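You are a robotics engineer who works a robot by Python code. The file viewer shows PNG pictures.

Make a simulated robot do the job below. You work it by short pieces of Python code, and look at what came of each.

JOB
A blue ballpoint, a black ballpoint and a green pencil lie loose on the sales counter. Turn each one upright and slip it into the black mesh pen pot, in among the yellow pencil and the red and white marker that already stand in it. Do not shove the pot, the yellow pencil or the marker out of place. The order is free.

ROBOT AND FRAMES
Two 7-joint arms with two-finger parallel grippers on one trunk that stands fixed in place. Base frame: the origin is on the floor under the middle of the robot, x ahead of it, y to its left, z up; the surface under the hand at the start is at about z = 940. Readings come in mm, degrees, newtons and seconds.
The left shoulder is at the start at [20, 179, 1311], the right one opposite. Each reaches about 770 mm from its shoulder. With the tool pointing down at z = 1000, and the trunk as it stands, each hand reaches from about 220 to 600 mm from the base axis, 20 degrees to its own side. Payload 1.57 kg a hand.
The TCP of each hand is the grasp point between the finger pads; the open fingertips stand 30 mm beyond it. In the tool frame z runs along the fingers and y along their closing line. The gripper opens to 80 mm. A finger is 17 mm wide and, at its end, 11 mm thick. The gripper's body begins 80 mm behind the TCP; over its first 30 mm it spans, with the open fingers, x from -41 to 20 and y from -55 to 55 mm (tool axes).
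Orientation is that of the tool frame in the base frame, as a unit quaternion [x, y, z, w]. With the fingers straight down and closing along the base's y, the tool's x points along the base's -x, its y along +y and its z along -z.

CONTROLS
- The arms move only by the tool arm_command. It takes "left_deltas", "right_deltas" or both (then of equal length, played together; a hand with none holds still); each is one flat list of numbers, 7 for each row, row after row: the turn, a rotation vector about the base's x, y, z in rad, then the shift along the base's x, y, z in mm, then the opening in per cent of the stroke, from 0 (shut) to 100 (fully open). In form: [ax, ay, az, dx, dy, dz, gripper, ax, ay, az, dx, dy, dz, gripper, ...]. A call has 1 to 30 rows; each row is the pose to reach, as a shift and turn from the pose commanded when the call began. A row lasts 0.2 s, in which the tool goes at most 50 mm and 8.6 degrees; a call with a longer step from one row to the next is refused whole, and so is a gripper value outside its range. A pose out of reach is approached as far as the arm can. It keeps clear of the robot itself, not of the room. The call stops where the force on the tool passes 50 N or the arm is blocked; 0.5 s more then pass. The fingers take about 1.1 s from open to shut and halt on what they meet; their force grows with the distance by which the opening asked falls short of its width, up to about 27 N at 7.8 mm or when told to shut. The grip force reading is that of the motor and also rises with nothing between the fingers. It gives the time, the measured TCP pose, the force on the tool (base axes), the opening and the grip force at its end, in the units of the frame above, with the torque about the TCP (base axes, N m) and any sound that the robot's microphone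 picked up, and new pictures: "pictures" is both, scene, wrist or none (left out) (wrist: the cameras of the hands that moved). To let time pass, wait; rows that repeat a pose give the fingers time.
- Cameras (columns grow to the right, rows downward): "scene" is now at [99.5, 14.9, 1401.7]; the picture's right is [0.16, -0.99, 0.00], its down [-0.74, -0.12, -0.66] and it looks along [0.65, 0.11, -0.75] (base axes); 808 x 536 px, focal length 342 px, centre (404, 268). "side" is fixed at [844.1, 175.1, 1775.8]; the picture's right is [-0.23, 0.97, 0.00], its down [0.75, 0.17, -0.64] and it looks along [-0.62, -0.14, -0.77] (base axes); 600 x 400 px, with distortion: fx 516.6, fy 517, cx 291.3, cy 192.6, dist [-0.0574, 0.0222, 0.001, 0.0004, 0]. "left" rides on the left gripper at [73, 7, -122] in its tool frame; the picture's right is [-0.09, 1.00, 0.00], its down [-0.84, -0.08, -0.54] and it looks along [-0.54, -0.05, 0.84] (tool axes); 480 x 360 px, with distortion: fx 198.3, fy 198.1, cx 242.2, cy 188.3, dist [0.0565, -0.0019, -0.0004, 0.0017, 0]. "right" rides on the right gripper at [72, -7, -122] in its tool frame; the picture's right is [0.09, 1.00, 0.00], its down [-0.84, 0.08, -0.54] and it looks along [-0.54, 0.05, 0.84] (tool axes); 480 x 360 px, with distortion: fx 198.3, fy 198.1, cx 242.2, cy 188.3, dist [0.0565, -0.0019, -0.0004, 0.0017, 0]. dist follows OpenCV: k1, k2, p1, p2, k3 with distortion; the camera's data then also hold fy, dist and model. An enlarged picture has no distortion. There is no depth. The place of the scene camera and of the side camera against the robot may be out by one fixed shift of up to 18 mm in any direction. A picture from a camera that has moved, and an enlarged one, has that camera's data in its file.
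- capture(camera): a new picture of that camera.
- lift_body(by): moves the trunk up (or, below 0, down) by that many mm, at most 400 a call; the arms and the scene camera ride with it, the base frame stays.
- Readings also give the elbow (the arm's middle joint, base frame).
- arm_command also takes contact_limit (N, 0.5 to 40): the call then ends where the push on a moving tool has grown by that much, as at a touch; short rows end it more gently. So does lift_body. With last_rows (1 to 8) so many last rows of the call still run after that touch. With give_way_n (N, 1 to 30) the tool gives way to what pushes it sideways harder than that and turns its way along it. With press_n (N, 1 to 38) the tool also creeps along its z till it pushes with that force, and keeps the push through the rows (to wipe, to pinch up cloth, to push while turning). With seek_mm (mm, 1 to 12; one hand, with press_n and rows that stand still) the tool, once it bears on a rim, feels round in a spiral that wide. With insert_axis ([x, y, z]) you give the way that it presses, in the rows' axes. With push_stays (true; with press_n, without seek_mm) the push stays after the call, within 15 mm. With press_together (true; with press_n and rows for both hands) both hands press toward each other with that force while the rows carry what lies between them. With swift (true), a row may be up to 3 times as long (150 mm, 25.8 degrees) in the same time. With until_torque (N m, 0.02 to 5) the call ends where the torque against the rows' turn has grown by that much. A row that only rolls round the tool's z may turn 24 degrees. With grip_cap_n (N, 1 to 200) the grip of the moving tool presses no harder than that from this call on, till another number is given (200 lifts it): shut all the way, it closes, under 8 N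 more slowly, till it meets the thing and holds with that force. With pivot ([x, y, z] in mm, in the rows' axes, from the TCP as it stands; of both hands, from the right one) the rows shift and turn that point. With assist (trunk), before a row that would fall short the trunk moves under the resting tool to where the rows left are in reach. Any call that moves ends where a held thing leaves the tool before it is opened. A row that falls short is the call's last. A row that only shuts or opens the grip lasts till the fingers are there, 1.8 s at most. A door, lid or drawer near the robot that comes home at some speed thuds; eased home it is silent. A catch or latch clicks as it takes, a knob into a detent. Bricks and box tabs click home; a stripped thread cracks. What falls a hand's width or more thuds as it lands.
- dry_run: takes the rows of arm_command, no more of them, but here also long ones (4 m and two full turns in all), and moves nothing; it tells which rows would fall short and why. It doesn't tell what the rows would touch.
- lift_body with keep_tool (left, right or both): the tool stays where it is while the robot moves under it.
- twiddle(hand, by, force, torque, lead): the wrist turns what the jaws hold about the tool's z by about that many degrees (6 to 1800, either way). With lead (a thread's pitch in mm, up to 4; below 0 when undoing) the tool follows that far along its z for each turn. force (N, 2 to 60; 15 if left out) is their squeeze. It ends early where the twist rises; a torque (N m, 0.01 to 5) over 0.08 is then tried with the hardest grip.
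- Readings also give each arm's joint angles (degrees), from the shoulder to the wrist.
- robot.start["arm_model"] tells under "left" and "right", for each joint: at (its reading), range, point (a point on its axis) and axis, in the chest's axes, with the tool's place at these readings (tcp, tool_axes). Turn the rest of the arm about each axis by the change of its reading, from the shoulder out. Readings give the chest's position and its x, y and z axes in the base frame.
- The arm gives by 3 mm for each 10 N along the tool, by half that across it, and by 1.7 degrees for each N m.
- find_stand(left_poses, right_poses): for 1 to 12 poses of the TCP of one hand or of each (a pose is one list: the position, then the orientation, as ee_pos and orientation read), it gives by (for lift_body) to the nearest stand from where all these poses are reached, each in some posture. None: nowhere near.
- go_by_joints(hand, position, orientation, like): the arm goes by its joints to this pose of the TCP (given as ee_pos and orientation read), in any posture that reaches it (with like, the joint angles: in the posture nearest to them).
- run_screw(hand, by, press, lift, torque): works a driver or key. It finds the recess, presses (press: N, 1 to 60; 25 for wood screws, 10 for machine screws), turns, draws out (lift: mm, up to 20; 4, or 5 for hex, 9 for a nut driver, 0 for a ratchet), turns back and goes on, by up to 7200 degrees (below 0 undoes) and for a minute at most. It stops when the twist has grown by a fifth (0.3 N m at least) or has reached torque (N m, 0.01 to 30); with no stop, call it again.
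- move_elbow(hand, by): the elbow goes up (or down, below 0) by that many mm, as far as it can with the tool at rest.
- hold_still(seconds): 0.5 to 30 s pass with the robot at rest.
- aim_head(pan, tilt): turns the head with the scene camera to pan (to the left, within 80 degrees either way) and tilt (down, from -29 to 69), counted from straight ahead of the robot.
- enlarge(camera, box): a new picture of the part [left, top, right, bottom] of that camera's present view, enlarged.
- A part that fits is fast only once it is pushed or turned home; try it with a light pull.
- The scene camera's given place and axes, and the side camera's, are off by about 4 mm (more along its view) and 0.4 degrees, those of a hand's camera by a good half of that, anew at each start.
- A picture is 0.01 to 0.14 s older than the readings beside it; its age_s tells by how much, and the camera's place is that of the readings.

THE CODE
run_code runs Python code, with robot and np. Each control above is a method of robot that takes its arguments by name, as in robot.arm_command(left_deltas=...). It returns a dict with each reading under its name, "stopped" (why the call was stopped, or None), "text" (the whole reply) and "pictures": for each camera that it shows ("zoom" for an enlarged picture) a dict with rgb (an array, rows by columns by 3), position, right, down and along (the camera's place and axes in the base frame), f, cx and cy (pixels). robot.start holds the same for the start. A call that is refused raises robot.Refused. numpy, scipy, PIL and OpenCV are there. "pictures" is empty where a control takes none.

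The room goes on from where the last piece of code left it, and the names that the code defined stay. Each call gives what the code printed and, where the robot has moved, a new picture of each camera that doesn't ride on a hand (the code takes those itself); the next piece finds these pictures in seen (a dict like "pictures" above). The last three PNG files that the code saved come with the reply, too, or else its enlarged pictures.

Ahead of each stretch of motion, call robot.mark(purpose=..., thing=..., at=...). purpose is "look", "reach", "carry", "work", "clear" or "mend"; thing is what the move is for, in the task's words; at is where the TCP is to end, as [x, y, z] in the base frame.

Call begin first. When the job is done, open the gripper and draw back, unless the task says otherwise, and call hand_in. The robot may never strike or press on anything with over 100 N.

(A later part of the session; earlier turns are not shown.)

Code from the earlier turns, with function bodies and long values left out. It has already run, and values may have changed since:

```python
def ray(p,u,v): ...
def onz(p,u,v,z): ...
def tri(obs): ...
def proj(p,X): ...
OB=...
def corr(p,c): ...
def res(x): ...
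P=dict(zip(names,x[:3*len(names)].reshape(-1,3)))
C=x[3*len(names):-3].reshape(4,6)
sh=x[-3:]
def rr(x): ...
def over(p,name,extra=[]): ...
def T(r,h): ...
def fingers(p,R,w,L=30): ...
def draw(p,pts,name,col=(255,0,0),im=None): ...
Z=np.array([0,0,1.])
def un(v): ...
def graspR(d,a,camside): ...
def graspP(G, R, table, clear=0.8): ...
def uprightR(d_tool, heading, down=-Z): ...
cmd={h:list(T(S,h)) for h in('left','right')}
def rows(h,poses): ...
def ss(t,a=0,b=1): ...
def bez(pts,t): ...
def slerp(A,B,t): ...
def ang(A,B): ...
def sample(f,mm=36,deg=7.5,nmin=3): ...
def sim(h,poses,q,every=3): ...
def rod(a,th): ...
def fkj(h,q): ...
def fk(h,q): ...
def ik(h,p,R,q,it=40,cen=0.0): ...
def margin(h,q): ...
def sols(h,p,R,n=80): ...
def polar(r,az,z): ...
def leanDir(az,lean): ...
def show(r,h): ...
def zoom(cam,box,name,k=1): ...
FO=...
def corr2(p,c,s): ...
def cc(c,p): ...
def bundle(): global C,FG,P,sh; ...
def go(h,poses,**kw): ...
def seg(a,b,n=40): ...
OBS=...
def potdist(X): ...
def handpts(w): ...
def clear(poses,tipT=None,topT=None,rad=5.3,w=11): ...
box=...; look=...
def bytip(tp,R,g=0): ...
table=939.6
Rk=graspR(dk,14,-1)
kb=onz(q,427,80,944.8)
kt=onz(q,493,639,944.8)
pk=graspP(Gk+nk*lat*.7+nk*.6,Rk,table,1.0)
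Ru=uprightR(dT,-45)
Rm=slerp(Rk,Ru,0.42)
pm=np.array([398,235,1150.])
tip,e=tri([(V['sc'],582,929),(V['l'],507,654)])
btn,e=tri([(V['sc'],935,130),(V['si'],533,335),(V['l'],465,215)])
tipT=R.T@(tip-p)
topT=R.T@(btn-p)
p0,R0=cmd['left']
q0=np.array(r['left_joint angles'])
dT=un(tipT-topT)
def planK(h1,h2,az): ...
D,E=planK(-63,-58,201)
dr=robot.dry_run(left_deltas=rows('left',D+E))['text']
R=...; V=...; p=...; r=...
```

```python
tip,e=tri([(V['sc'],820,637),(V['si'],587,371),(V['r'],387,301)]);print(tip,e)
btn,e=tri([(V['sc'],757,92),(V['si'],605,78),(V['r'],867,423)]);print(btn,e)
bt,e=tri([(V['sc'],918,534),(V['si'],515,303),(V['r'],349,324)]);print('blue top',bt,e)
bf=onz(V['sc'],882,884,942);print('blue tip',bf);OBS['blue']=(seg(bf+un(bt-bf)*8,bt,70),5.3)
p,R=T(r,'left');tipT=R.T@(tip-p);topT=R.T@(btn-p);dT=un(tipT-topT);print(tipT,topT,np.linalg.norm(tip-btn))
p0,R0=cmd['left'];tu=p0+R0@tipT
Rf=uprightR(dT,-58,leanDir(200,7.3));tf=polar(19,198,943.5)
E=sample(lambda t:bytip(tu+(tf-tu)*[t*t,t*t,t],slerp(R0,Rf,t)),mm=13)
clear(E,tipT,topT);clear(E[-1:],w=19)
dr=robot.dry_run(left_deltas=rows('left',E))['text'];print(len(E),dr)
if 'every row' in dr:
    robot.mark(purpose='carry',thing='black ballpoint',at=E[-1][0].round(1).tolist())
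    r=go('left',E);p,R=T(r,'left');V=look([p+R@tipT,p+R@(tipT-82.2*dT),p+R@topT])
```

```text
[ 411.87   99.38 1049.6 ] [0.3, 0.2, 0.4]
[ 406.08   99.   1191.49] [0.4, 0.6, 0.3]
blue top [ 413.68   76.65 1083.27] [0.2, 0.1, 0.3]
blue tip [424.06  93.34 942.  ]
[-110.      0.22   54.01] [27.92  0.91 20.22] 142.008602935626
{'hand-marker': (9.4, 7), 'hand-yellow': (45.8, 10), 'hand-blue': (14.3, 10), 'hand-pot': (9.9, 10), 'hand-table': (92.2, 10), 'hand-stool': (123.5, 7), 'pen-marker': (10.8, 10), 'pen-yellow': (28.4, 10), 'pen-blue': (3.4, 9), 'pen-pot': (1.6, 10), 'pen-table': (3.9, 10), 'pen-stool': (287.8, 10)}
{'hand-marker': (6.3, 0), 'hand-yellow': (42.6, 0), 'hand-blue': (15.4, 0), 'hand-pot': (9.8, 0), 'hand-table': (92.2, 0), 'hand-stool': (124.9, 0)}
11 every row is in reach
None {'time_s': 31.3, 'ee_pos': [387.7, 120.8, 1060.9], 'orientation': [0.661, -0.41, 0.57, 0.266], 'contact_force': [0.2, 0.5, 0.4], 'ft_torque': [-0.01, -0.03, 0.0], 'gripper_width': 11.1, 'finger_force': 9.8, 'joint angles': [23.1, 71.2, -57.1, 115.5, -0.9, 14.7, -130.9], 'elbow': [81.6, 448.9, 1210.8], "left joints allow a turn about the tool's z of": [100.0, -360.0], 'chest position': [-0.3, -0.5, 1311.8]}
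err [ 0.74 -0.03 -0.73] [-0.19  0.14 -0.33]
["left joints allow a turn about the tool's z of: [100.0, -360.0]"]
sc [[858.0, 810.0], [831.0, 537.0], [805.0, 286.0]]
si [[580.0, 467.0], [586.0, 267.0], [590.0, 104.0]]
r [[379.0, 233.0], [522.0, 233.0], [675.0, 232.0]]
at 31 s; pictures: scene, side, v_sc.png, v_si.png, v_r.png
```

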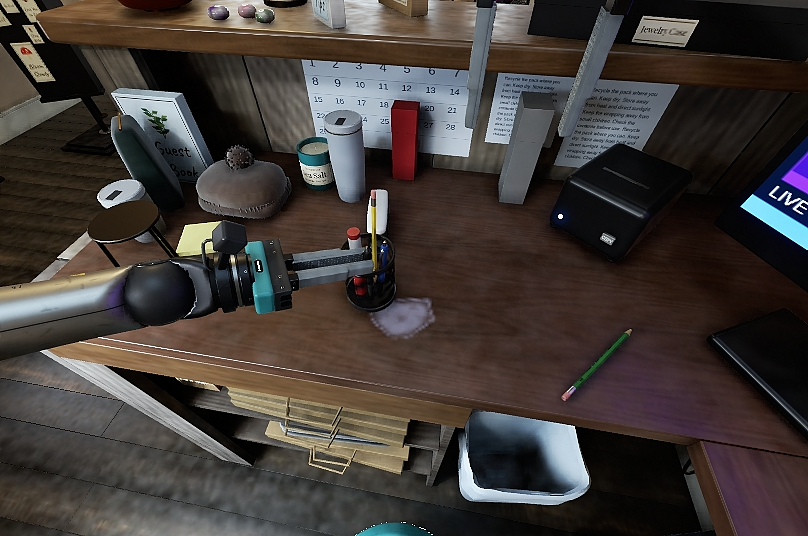

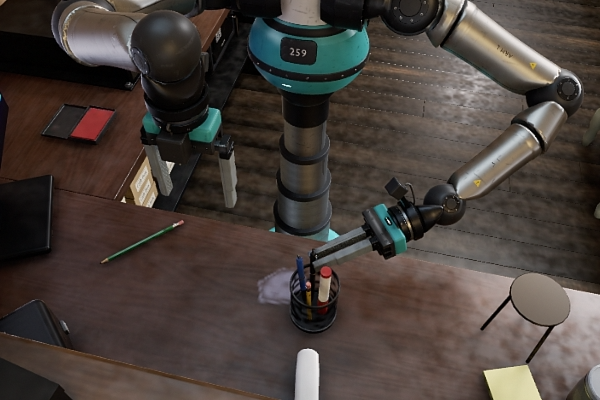

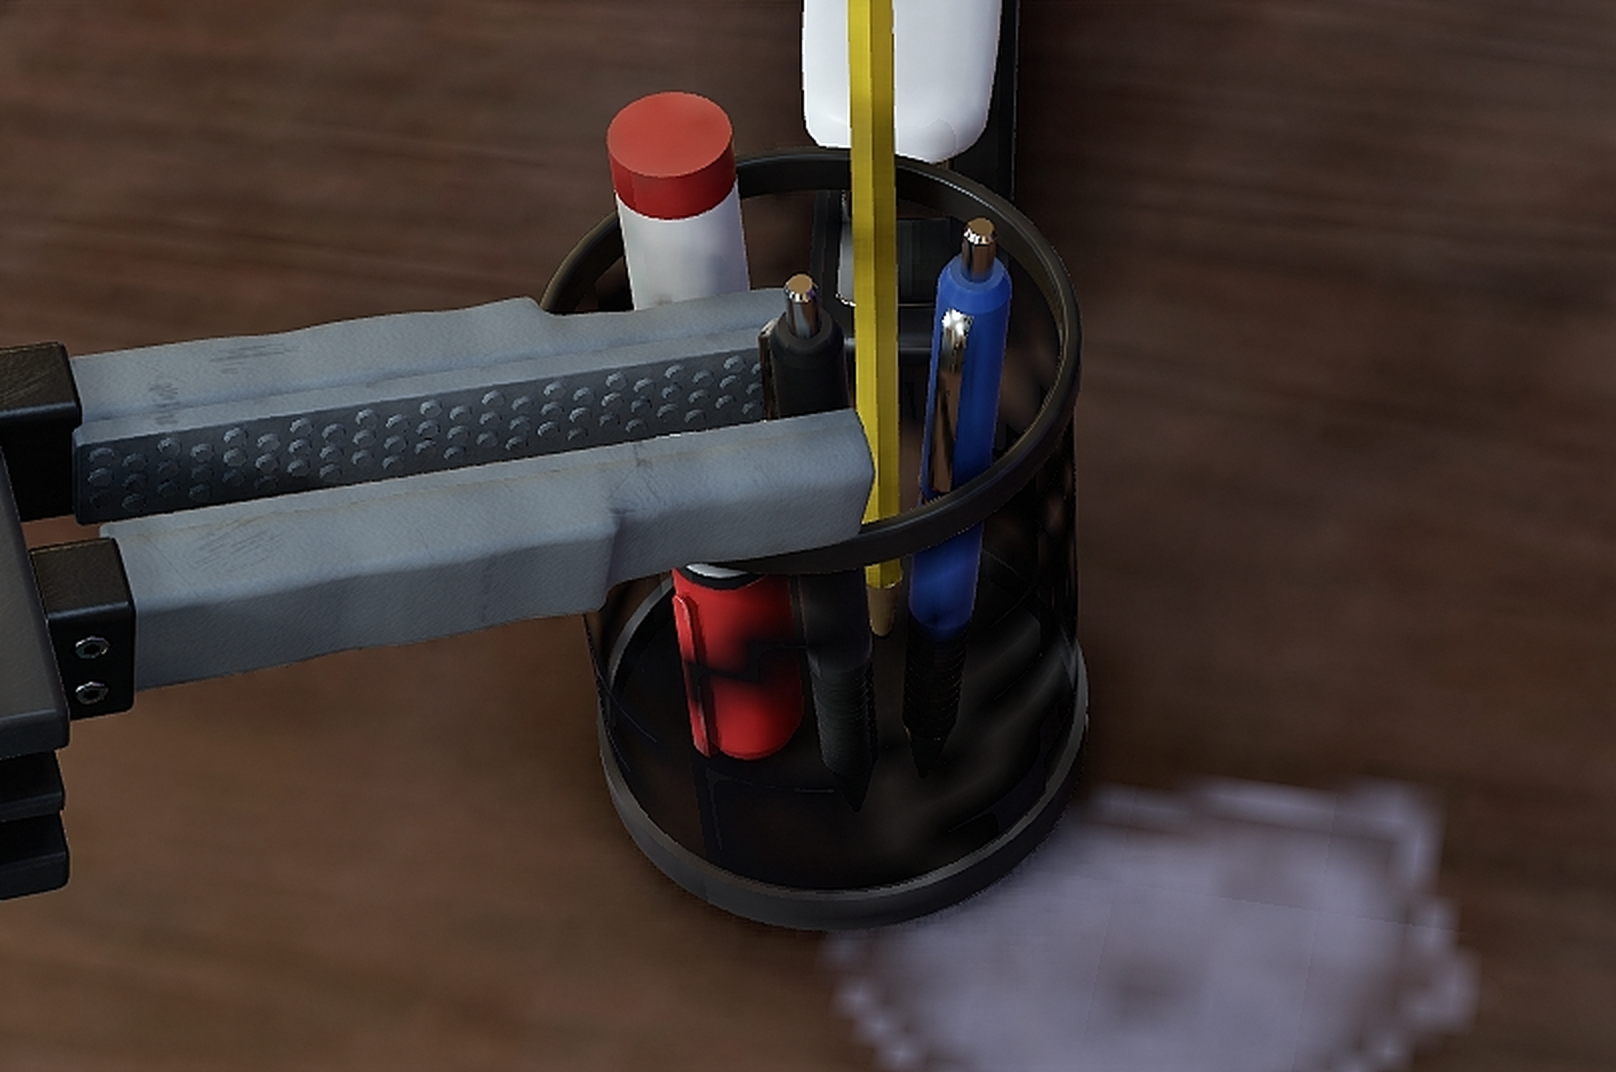

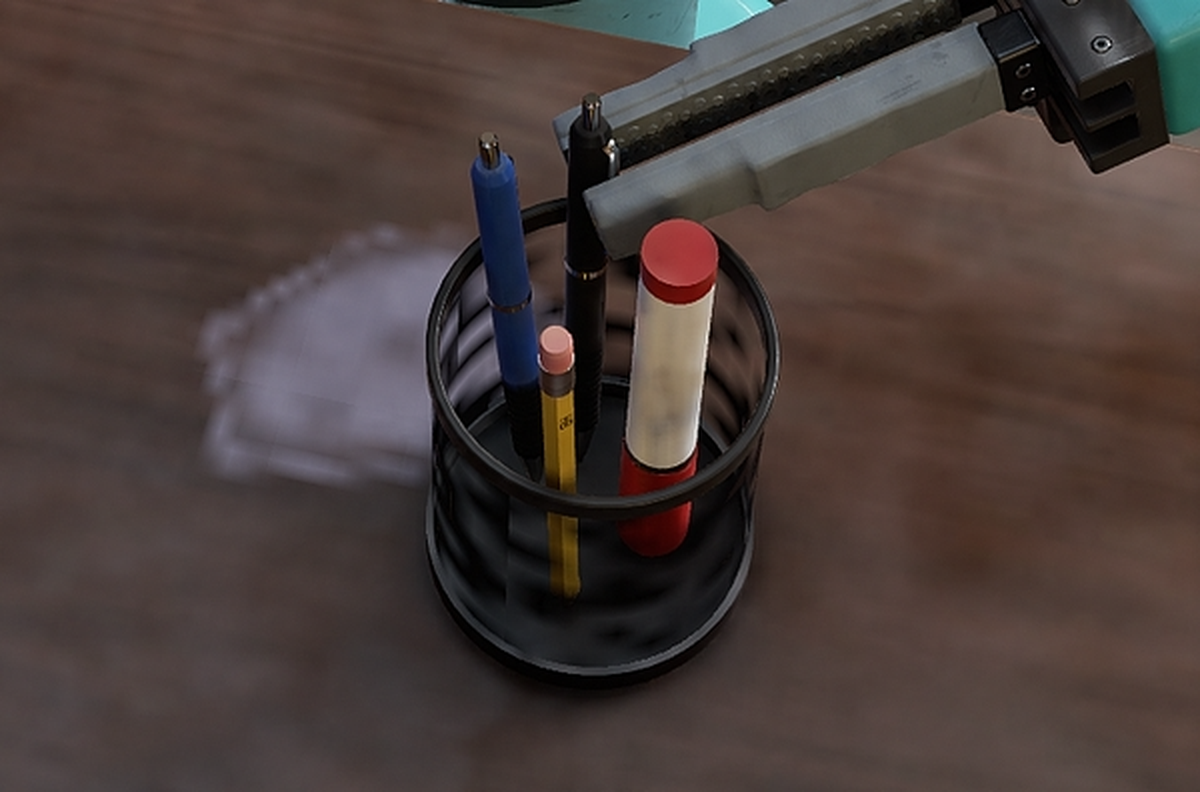

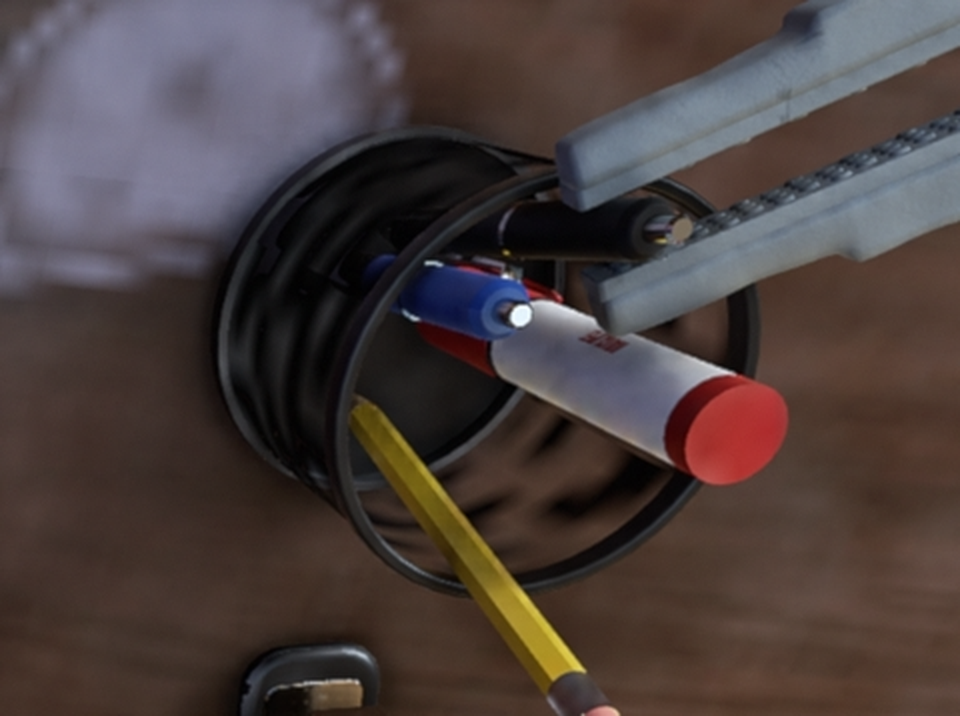

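```python
OBS['black']=(seg(p+R@(tipT-8*dT),p+R@topT,70),5.3)
p0,R0=cmd['left'];pe=p0-R0[:,2]*115+Z*45
A=[(p0,R0,23.5)]+sample(lambda t:(bez([p0,p0-R0[:,2]*60,pe],t),R0,23.5+76.5*ss(t,.5,1)),mm=22)
clear(A)
dr=robot.dry_run(left_deltas=rows('left',A))['text'];print(len(A),dr)
if 'every row' in dr:
    robot.mark(purpose='clear',thing='black ballpoint',at=pe.round(1).tolist())
    r=go('left',A);V=look([P['yellow_top'],bt],which=(('scene','sc'),('side','si')))
# plan the right hand
dg=un((P['green_tip']-P['green_end'])*[1,1,0]);Lg=np.linalg.norm(P['green_tip']-P['green_end']);Gg=P['green_tip']-122*dg;print(Lg,dg,Gg)
qr=np.array(r['right_joint angles'])
for a,hd in((14,75),(14,90),(20,90)):
    Rg=graspR(dg,a,-1);pg=graspP(Gg,Rg,table,.6);preg=pg-45*Rg[:,2];p0,R0=cmd['right']
    A=sample(lambda t:(bez([p0,p0+[-50,-70,-60],preg-80*Rg[:,2],preg],t),slerp(R0,Rg,ss(t,0,.85)),100-70*ss(t,.1,.8)),mm=36)
    gT=Rg.T@(np.r_[P['green_tip'][:2],table+3.6]-pg);Ru=uprightR(Rg.T@dg,hd);pu=polar(21,300,1052)-Ru@gT
    D=sample(lambda t:(bez([pg,pg+[0,0,170],pu+[-20,-90,40],pu],t),slerp(Rg,Ru,ss(t,.03,.85)),0),mm=30,deg=8)
    Rf=uprightR(Rg.T@dg,hd,leanDir(300,8));pf=polar(19,300,943)-Rf@gT
    E=sample(lambda t:(pu+(pf-pu)*t,slerp(Ru,Rf,t),0),mm=25)
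    print('--',a,hd);sim('right',A+[(pg,Rg,0)]+D+E,qr,4)
    print(robot.dry_run(right_deltas=rows('right',A[2::3]+[(pg,Rg,0)]+D[1::2]+E))['text'])
```

```text
{'hand-marker': (6.3, 1), 'hand-yellow': (42.7, 0), 'hand-blue': (15.4, 0), 'hand-black': (3.7, 1), 'hand-pot': (9.8, 0), 'hand-table': (92.2, 0), 'hand-stool': (84.6, 6)}
10 every row is in reach
None {'time_s': 33.9, 'ee_pos': [324.4, 214.9, 1130.5], 'orientation': [0.663, -0.409, 0.571, 0.259], 'contact_force': [-0.9, -0.5, 0.0], 'ft_torque': [0.01, -0.01, 0.0], 'gripper_width': 79.9, 'finger_force': 0.0, 'joint angles': [9.4, 103.4, -51.3, 124.4, 33.9, 35.8, -156.1], 'elbow': [28.3, 469.2, 1362.6], "left joints allow a turn about the tool's z of": [20.0, -360.0], 'chest position': [-0.4, -0.5, 1311.5]}
err [-0.43  0.38 -0.35] [ 0.29 -0.1   0.33]
["left joints allow a turn about the tool's z of: [20.0, -360.0]"]
sc [[849.0, 105.0], [935.0, 462.0]]
si [[554.0, 316.0], [481.0, 108.0]]
175.01387650415086 [ 0.73 -0.68 -0.  ] [ 340.28 -217.89  944.26]
-- 14 75
0 [ 440.  -63. 1255.] [ 100.   23.  -74.   81.  -84.  111. -119.] elbow [ 293. -267. 1367.] 0.0
4 [ 382. -131. 1177.] [ 91.  43. -77. 113. -89. 104. -93.] elbow [ 251. -358. 1324.] 0.0
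8 [ 332. -187. 1077.] [  80.   57.  -86.  132. -109.   97.  -64.] elbow [ 201. -407. 1281.] 0.0
12 [ 335. -213.  971.] [  67.   58.  -94.  125. -127.   84.  -66.] elbow [ 181. -413. 1242.] 0.0
16 [ 342. -196. 1055.] [  76.   61.  -85.  127. -107.   87.  -66.] elbow [ 179. -422. 1275.] 0.0
20 [ 361. -149. 1123.] [ 77.  64. -74. 118. -81.  77. -64.] elbow [ 170. -429. 1286.] 0.0
24 [ 383.  -96. 1162.] [ 71.  64. -69. 114. -65.  59. -59.] elbow [ 165. -430. 1273.] 0.0
28 [ 412.  -17. 1189.] [ 62.  57. -67. 114. -58.  32. -50.] elbow [ 182. -411. 1237.] 0.0
32 [ 436.   64. 1181.] [ 67.  43. -77. 108. -70.  21. -38.] elbow [ 235. -359. 1229.] 0.0
36 [ 440.   56. 1113.] [ 49.  40. -66. 100. -59.  25. -61.] elbow [ 208. -345. 1163.] 0.0
39 [ 443.   50. 1068.] [ 39.  35. -59.  92. -52.  31. -74.] elbow [ 190. -328. 1126.] 0.0
every row is in reach
-- 14 90
0 [ 440.  -63. 1255.] [ 100.   23.  -74.   81.  -84.  111. -119.] elbow [ 293. -267. 1367.] 0.0
4 [ 382. -131. 1177.] [ 91.  43. -77. 113. -89. 104. -93.] elbow [ 251. -358. 1324.] 0.0
8 [ 332. -187. 1077.] [  80.   57.  -86.  132. -109.   97.  -64.] elbow [ 201. -407. 1281.] 0.0
12 [ 335. -213.  971.] [  67.   58.  -94.  125. -127.   84.  -66.] elbow [ 181. -413. 1242.] 0.0
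16 [ 343. -196. 1056.] [  77.   61.  -85.  126. -106.   88.  -68.] elbow [ 182. -420. 1276.] 0.0
20 [ 366. -145. 1127.] [ 78.  60. -74. 112. -76.  80. -70.] elbow [ 185. -419. 1285.] 0.0
24 [ 391.  -85. 1168.] [ 71.  57. -68. 102. -55.  68. -69.] elbow [ 193. -410. 1264.] 0.0
28 [ 427.    8. 1191.] [ 62.  46. -64.  97. -44.  49. -67.] elbow [ 222. -370. 1220.] 0.0
32 [ 444.   62. 1174.] [ 63.  36. -67.  90. -47.  45. -67.] elbow [ 248. -328. 1207.] 0.0
36 [ 449.   52. 1090.] [ 50.  31. -63.  77. -41.  51. -84.] elbow [ 229. -307. 1153.] 0.0
38 [ 451.   49. 1068.] [ 47.  29. -62.  72. -40.  54. -89.] elbow [ 225. -298. 1141.] 0.0
every row is in reach
-- 20 90
0 [ 440.  -63. 1255.] [ 100.   23.  -74.   81.  -84.  111. -119.] elbow [ 293. -267. 1367.] 0.0
4 [ 379. -128. 1176.] [ 92.  43. -77. 116. -91. 104. -90.] elbow [ 252. -356. 1325.] 0.0
8 [ 325. -180. 1075.] [  80.   53.  -89.  136. -115.  101.  -57.] elbow [ 212. -397. 1279.] 0.0
12 [ 333. -211.  971.] [  68.   56.  -98.  128. -134.   87.  -60.] elbow [ 189. -407. 1240.] 0.0
16 [ 341. -194. 1056.] [  78.   59.  -88.  130. -112.   91.  -62.] elbow [ 189. -415. 1276.] 0.0
20 [ 364. -144. 1128.] [ 80.  59. -75. 116. -81.  82. -64.] elbow [ 190. -416. 1291.] 0.0
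24 [ 390.  -85. 1170.] [ 74.  56. -69. 105. -61.  69. -63.] elbow [ 198. -408. 1272.] 0.0
28 [ 427.    8. 1194.] [ 66.  45. -66.  98. -51.  51. -59.] elbow [ 228. -369. 1233.] 0.0
32 [ 444.   62. 1177.] [ 67.  36. -69.  91. -54.  47. -58.] elbow [ 255. -328. 1222.] 0.0
36 [ 449.   52. 1093.] [ 53.  32. -65.  80. -48.  50. -76.] elbow [ 236. -312. 1167.] 0.0
38 [ 451.   49. 1071.] [ 51.  30. -63.  76. -46.  52. -81.] elbow [ 231. -304. 1154.] 0.0
every row is in reach
at 34 s; pictures: scene, side, v_sc.png, v_si.png
```

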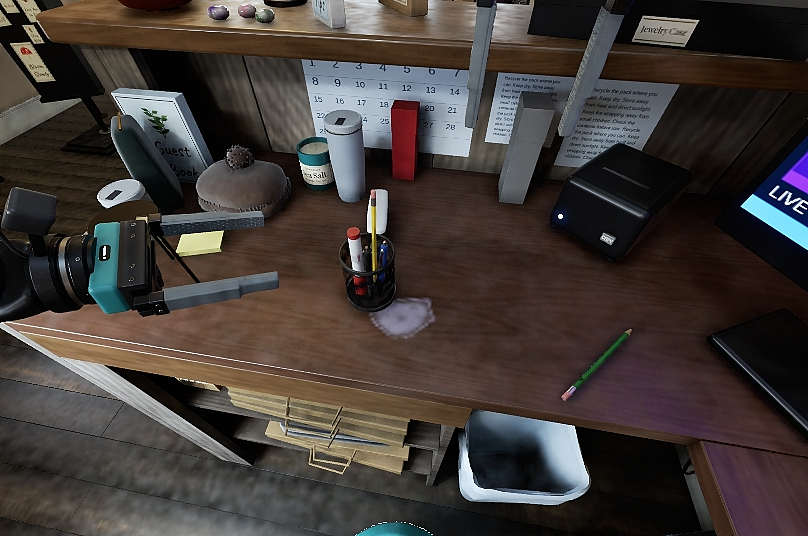

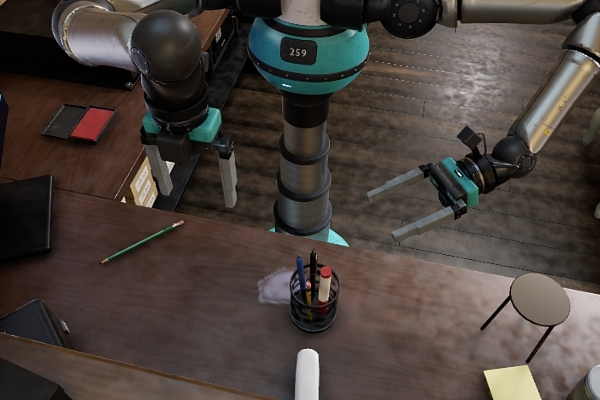

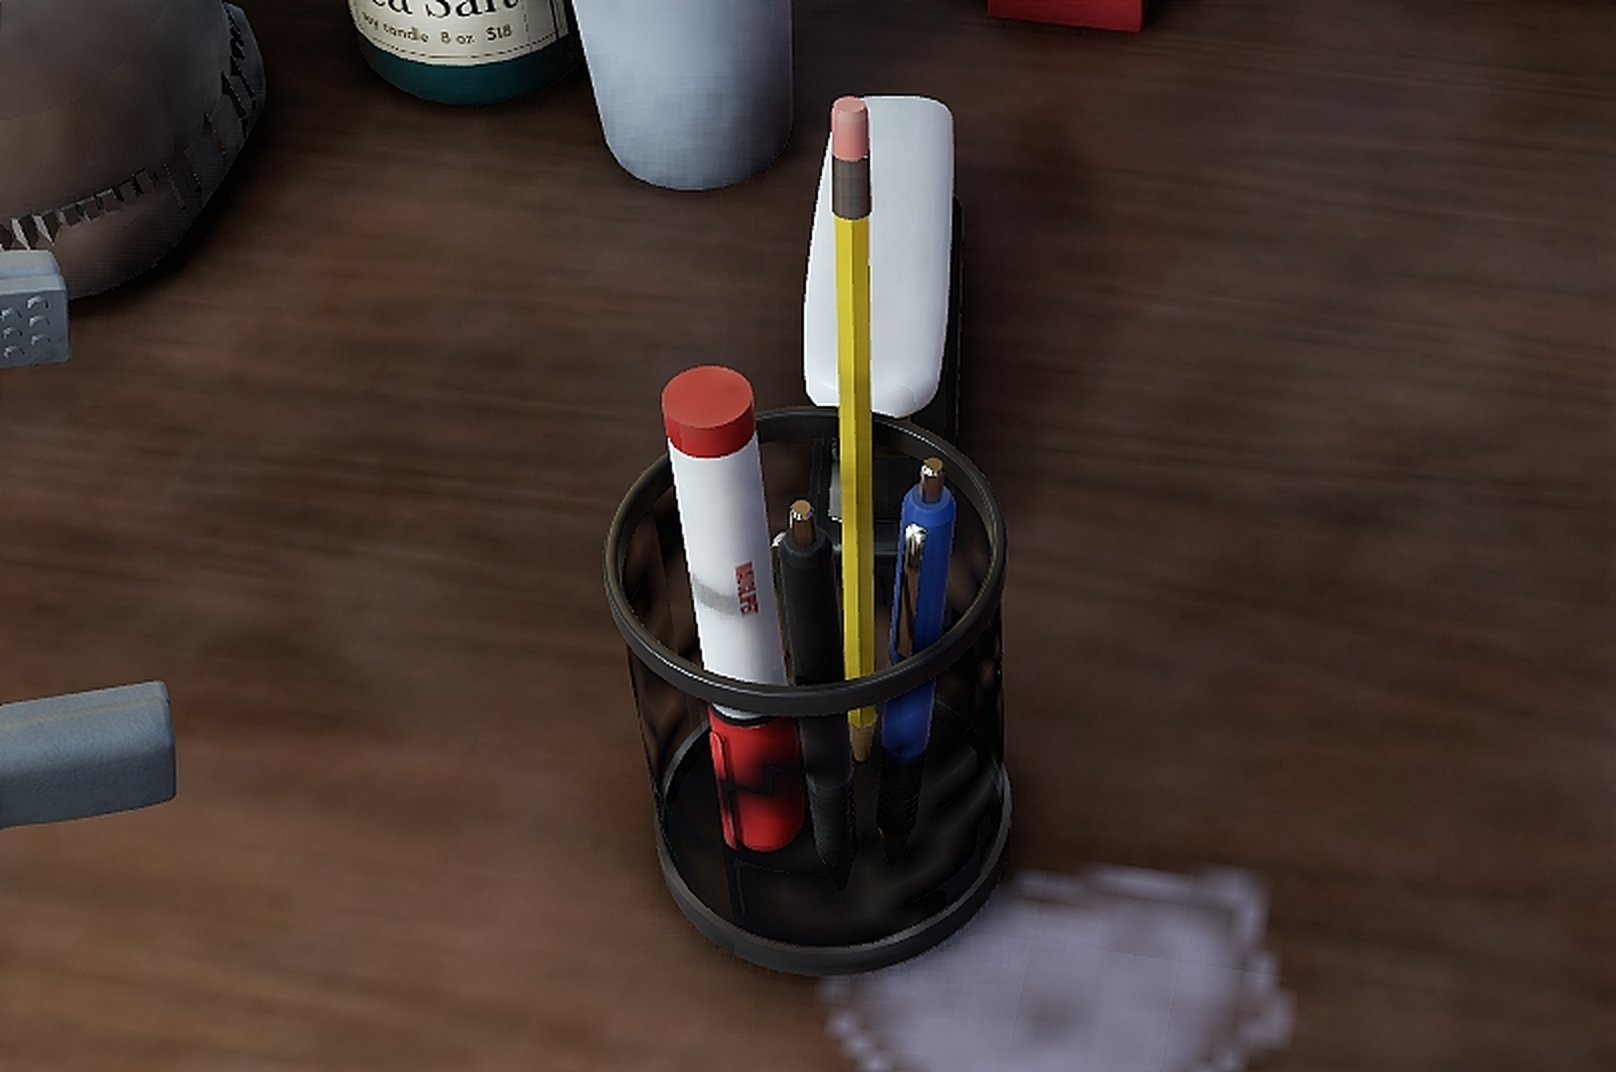

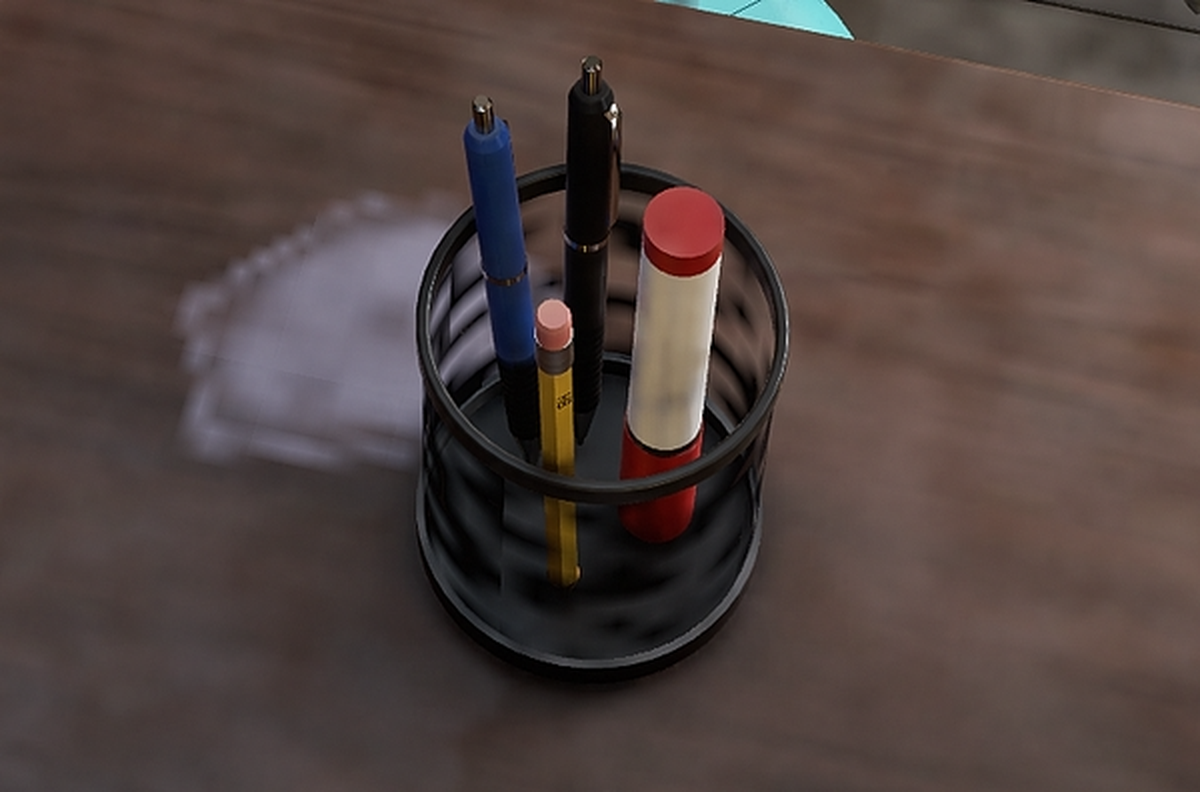

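```python
Gg=P['green_tip']-120*dg
Rg=graspR(dg,10,-1);pg=graspP(Gg,Rg,table,.6);preg=pg-35*Rg[:,2];p0,R0=cmd['right']
A=sample(lambda t:(bez([p0,p0+[-50,-70,-60],preg-80*Rg[:,2],preg],t),slerp(R0,Rg,ss(t,0,.85)),100-70*ss(t,.1,.8)),mm=34)
dr=robot.dry_run(right_deltas=rows('right',A+[(pg,Rg,30)]))['text'];print(len(A),dr)
if 'every row' in dr:
    robot.mark(purpose='reach',thing='green pencil',at=pg.round(1).tolist())
    r=go('right',A)
    g1=zoom('right',[170,75,320,230],'g1',2)
    g2=zoom('side',[90,190,215,280],'g2',2)
    g3=zoom('scene',[530,300,670,415],'g3',2)
```

```text
12 every row is in reach
None {'time_s': 36.7, 'ee_pos': [332.2, -212.2, 1006.2], 'orientation': [0.365, 0.927, -0.03, 0.08], 'contact_force': [-0.8, 0.7, 0.1], 'ft_torque': [0.01, -0.02, 0.04], 'gripper_width': 24.9, 'finger_force': 0.0, 'joint angles': [81.0, 60.6, -101.7, 126.6, -114.8, 80.8, -67.1], 'elbow': [185.1, -417.9, 1281.5], "right joints allow a turn about the tool's z of": [250.0, -110.0], 'chest position': [-0.3, -0.6, 1312.3]}
err [-1.27 -0.63  0.51] [ 0.25  0.04 -0.14]
["right joints allow a turn about the tool's z of: [250.0, -110.0]"]
at 37 s; pictures: scene, side, g1.png, g2.png, g3.png
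```

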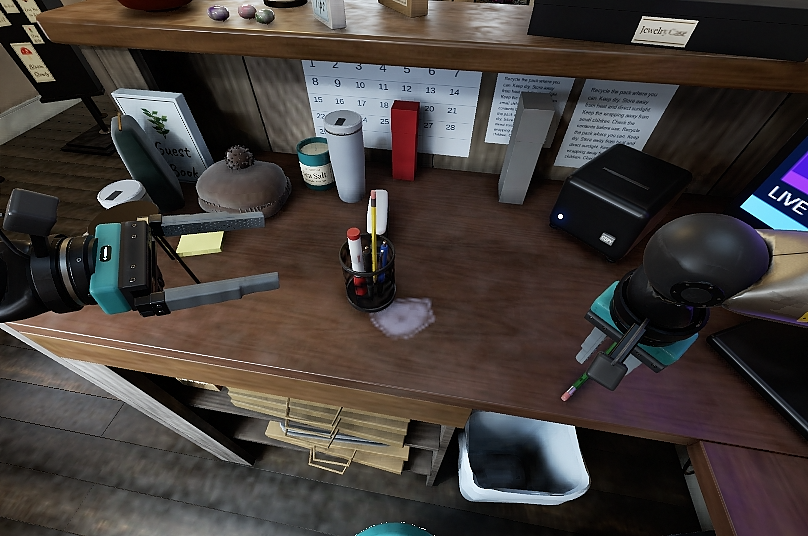

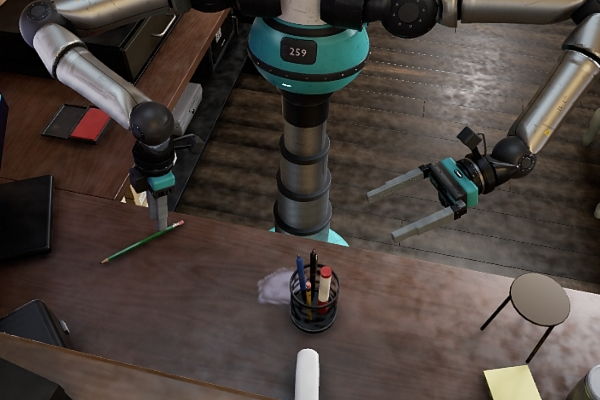

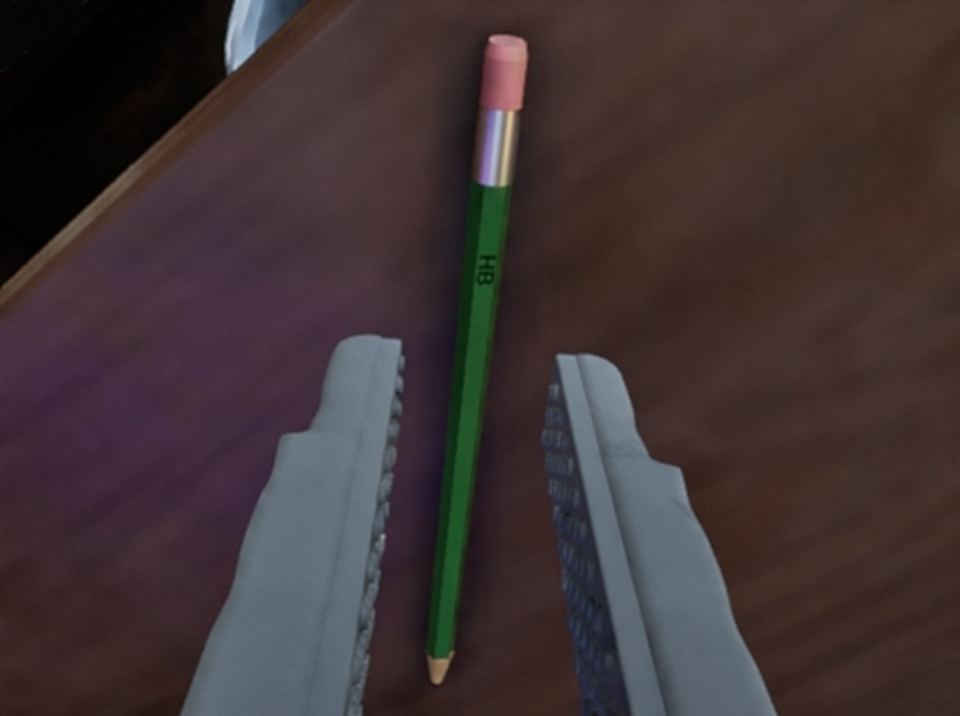

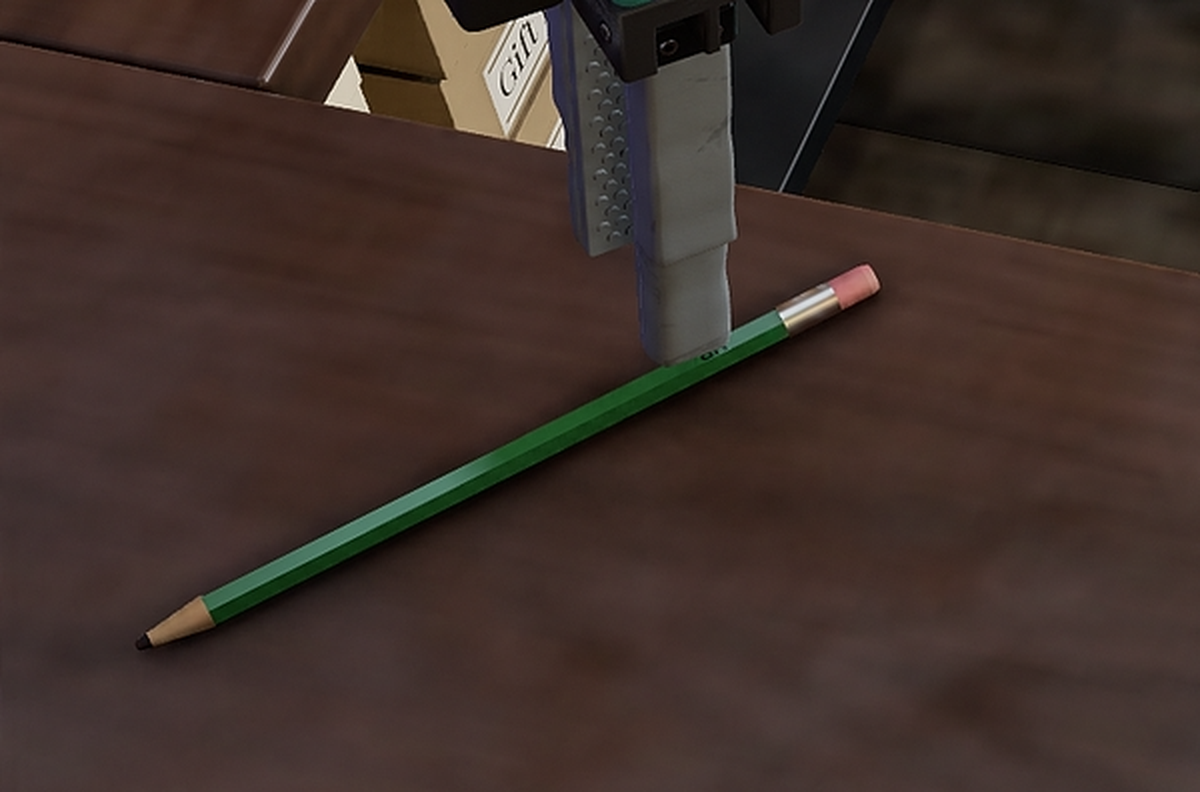

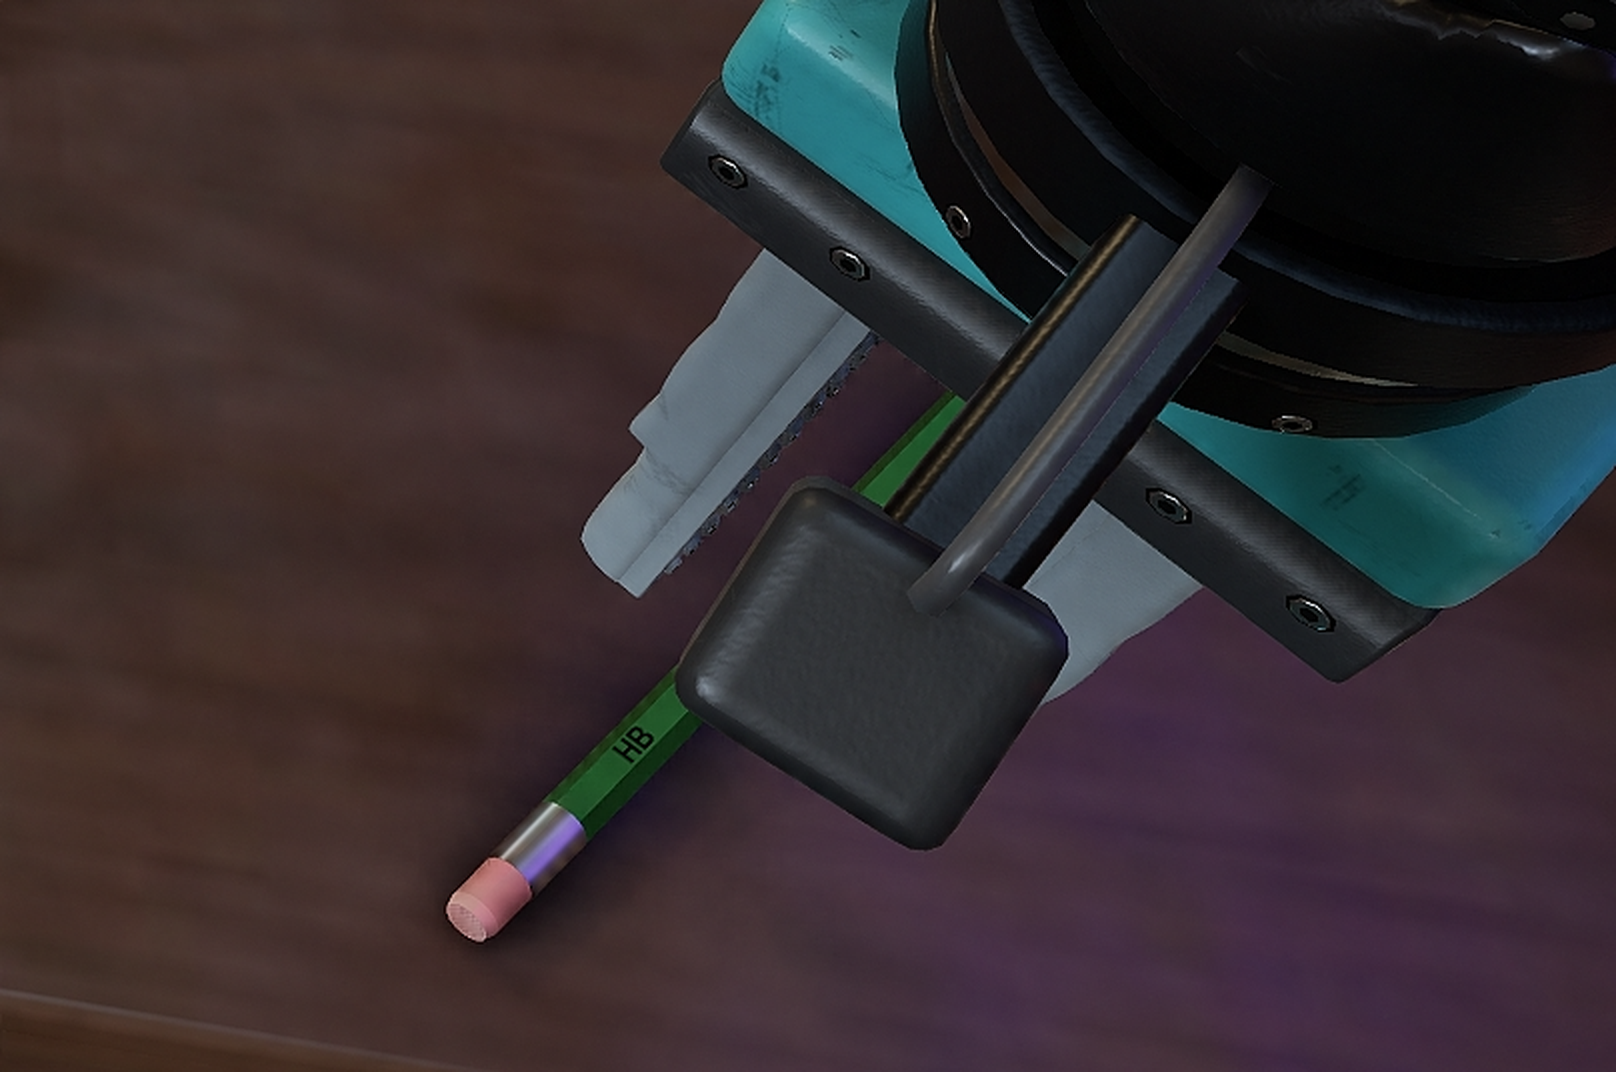

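```python
TR1=T(r,'right');Cold,shold,Pold=C.copy(),sh.copy(),dict(P)
p,R=TR1
print('pred',proj(cc('r',g1),np.array([P['green_end'],P['green_tip'],p+R@[8,-13.2,30],p+R@[8,13.2,30]])),proj(cc('sc',g3),p+R@[8,13.2,30]),proj(cc('si',g2),p+R@[-8,-13.2,30]))
OB['green_end'].append(('r',g1,508,39));OB['green_tip'].append(('r',g1,436,690))
FO+=[('r',g1,TR1,24.9,1,-1,401,340),('r',g1,TR1,24.9,1,1,557,354),('sc',g3,TR1,24.9,1,1,639,597),('si',g2,TR1,24.9,-1,-1,592,256)]
bundle()
print(R.T@(P['green_end']-p),R.T@(P['green_tip']-p))
```

```text
pred [[526.94  36.84]
 [444.42 688.32]
 [414.57 340.89]
 [569.86 355.51]] [646.05 598.66] [589.25 256.5 ]
blue_tip [453.66 277.52 944.7 ] [0.39 0.34 0.66]
blue_btn [315.02 247.54 946.21] [0.34 0.29 0.68]
black_tip [275.89 349.82 945.43] [0.41 0.44 0.83]
black_btn [414.82 322.18 944.59] [0.4  0.37 0.67]
green_tip [ 429.44 -302.13  944.  ] [0.43 0.49 0.75]
green_end [ 300.84 -183.16  943.9 ] [0.34 0.39 0.87]
green_cone [ 417.9  -290.56  944.47] [0.43 0.56 0.89]
marker_top [ 428.64  123.93 1078.93] [0.37 0.37 0.7 ]
yellow_top [ 475.88  105.24 1113.52] [0.39 0.37 0.66]
yellow_tip [451.39 107.09 941.1 ] [0.48 0.4  0.87]
[[ 2.07 -0.07  1.52 -0.23  0.46 -0.35]
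 [ 1.37 -0.38  0.3  -0.07 -0.13 -0.11]
 [ 0.66 -1.79 -5.81  0.22 -0.24 -0.11]
 [-0.56  2.34  5.36  0.18  0.04 -0.23]] [ 1.4  -9.34 -3.24] [29.89  8.    0.83] 58.94209110625008 160 3.6343461675827773
[52.72 -0.3  54.12] [-119.92    0.3    83.85]
at 37 s; pictures: none, as the robot has not moved
```

```python
dg=un((P['green_tip']-P['green_end'])*[1,1,0]);Gg=P['green_tip']-120*dg
Rg=graspR(dg,10,-1);pg=graspP(Gg,Rg,939.6,.5);p0,R0=cmd['right']
A=sample(lambda t:(p0+(pg-p0)*t,slerp(R0,Rg,t),30-6*t),mm=9)
r=go('right',A);p,R=T(r,'right');print(R.T@(P['green_end']-p),R.T@(P['green_tip']-p),'low',(p+R@[8,0,30])[2])
g4=zoom('right',[170,75,320,240],'g4',2)
g5=zoom('side',[130,205,195,255],'g5',2)
```

```text
None {'time_s': 38.3, 'ee_pos': [337.3, -217.3, 972.4], 'orientation': [0.365, 0.927, -0.031, 0.079], 'contact_force': [0.8, 0.4, -0.6], 'ft_torque': [0.01, 0.01, 0.03], 'gripper_width': 18.7, 'finger_force': 0.1, 'joint angles': [76.8, 59.4, -103.4, 122.2, -119.1, 76.6, -68.0], 'elbow': [184.4, -415.1, 1263.9], "right joints allow a turn about the tool's z of": [250.0, -110.0], 'chest position': [-0.3, -0.5, 1312.3]}
err [-0.23 -0.2   1.28] [ 0.19  0.18 -0.21]
["right joints allow a turn about the tool's z of: [250.0, -110.0]"]
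[54.04  0.11 19.64] [-118.63    0.75   49.18] low 941.4791273070629
at 38 s; pictures: scene, side, g4.png, g5.png
```

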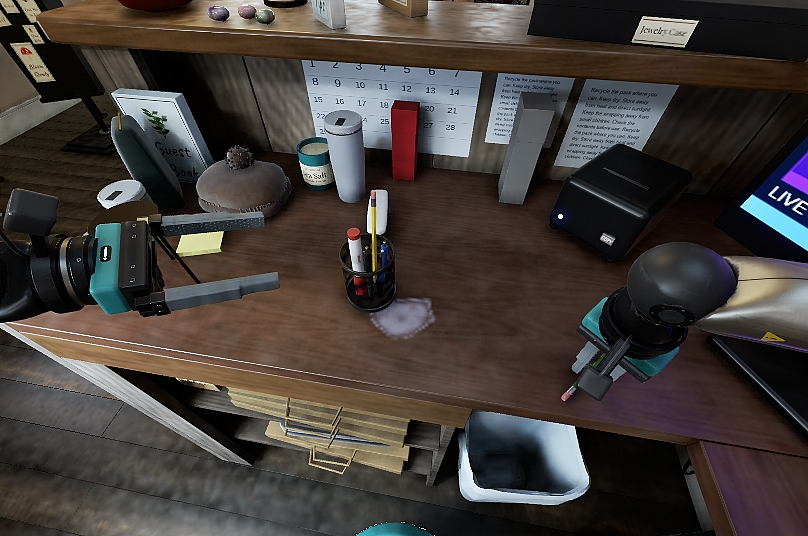

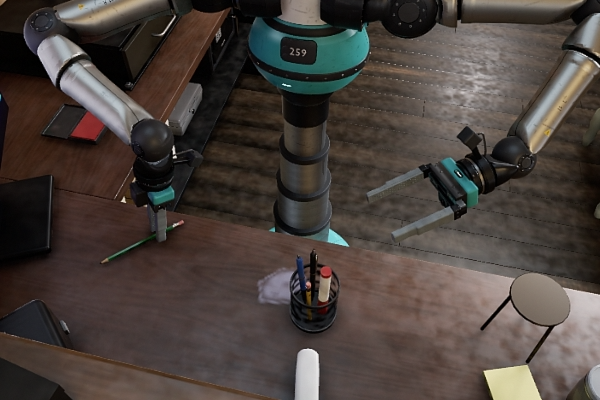

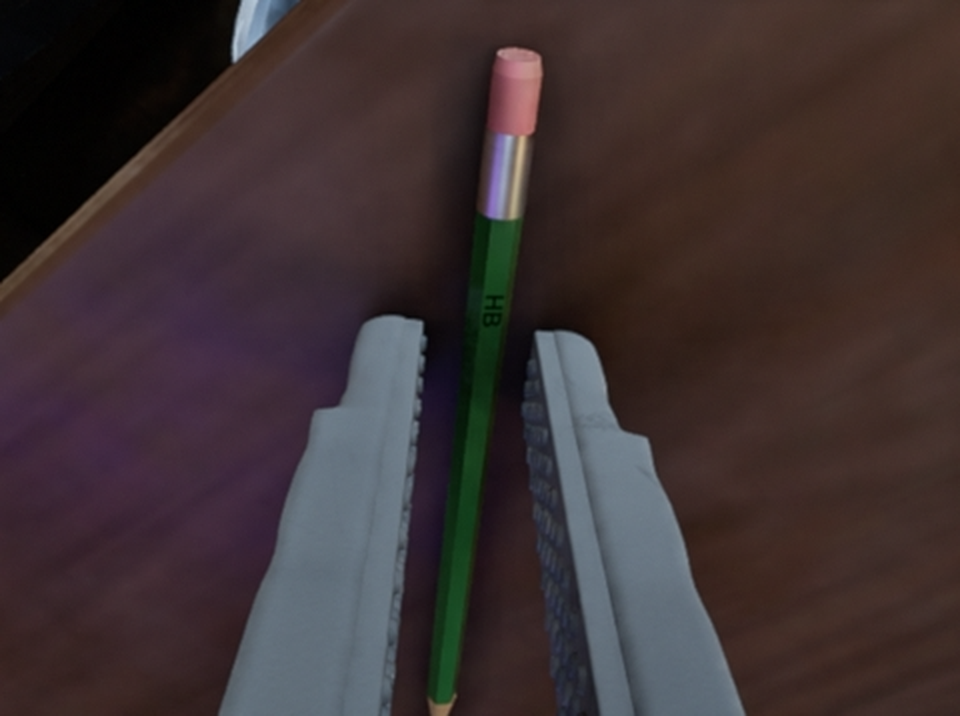

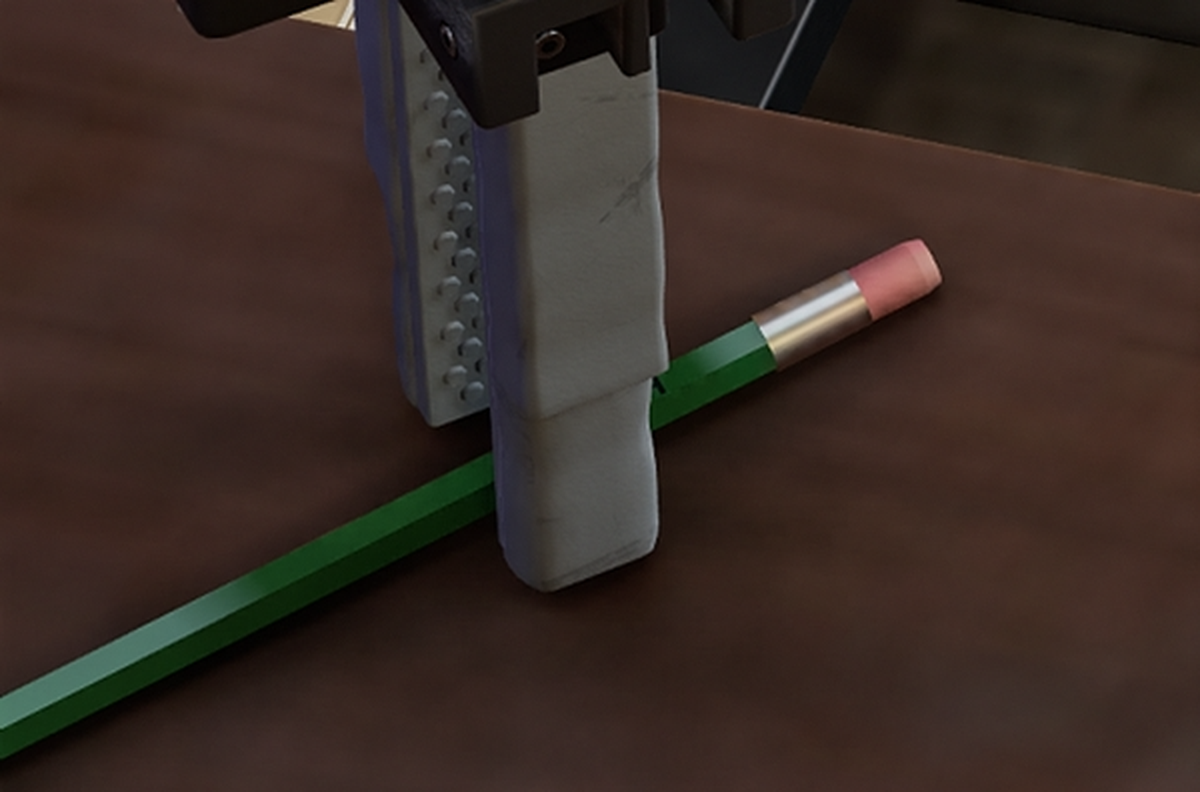

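```python
pg=pg-Z*1.8
r=go('right',[(pg,Rg,24),(pg,Rg,0)],grip_cap_n=10);p,R=T(r,'right');print(R.T@(P['green_end']-p),R.T@(P['green_tip']-p),'low',(p+R@[8,0,30])[2])
g4=zoom('right',[170,75,320,250],'g4',2)
g5=zoom('side',[90,190,215,280],'g5',2)
```

```text
None {'time_s': 39.8, 'ee_pos': [336.9, -217.2, 970.5], 'orientation': [0.365, 0.927, -0.031, 0.08], 'contact_force': [-0.2, 0.4, 3.4], 'ft_torque': [0.02, 0.05, 0.03], 'gripper_width': 6.4, 'finger_force': 21.6, 'joint angles': [76.6, 59.3, -103.5, 122.2, -119.4, 76.6, -67.8], 'elbow': [182.0, -414.0, 1267.3], "right joints allow a turn about the tool's z of": [250.0, -110.0], 'chest position': [-0.6, -0.4, 1312.3]}
err [-0.63 -0.1   1.18] [ 0.15  0.08 -0.21]
["right joints allow a turn about the tool's z of: [250.0, -110.0]"]
[53.4   0.3  17.73] [-119.22    0.93   47.59] low 939.5739812884095
at 40 s; pictures: scene, side, g4.png, g5.png
```

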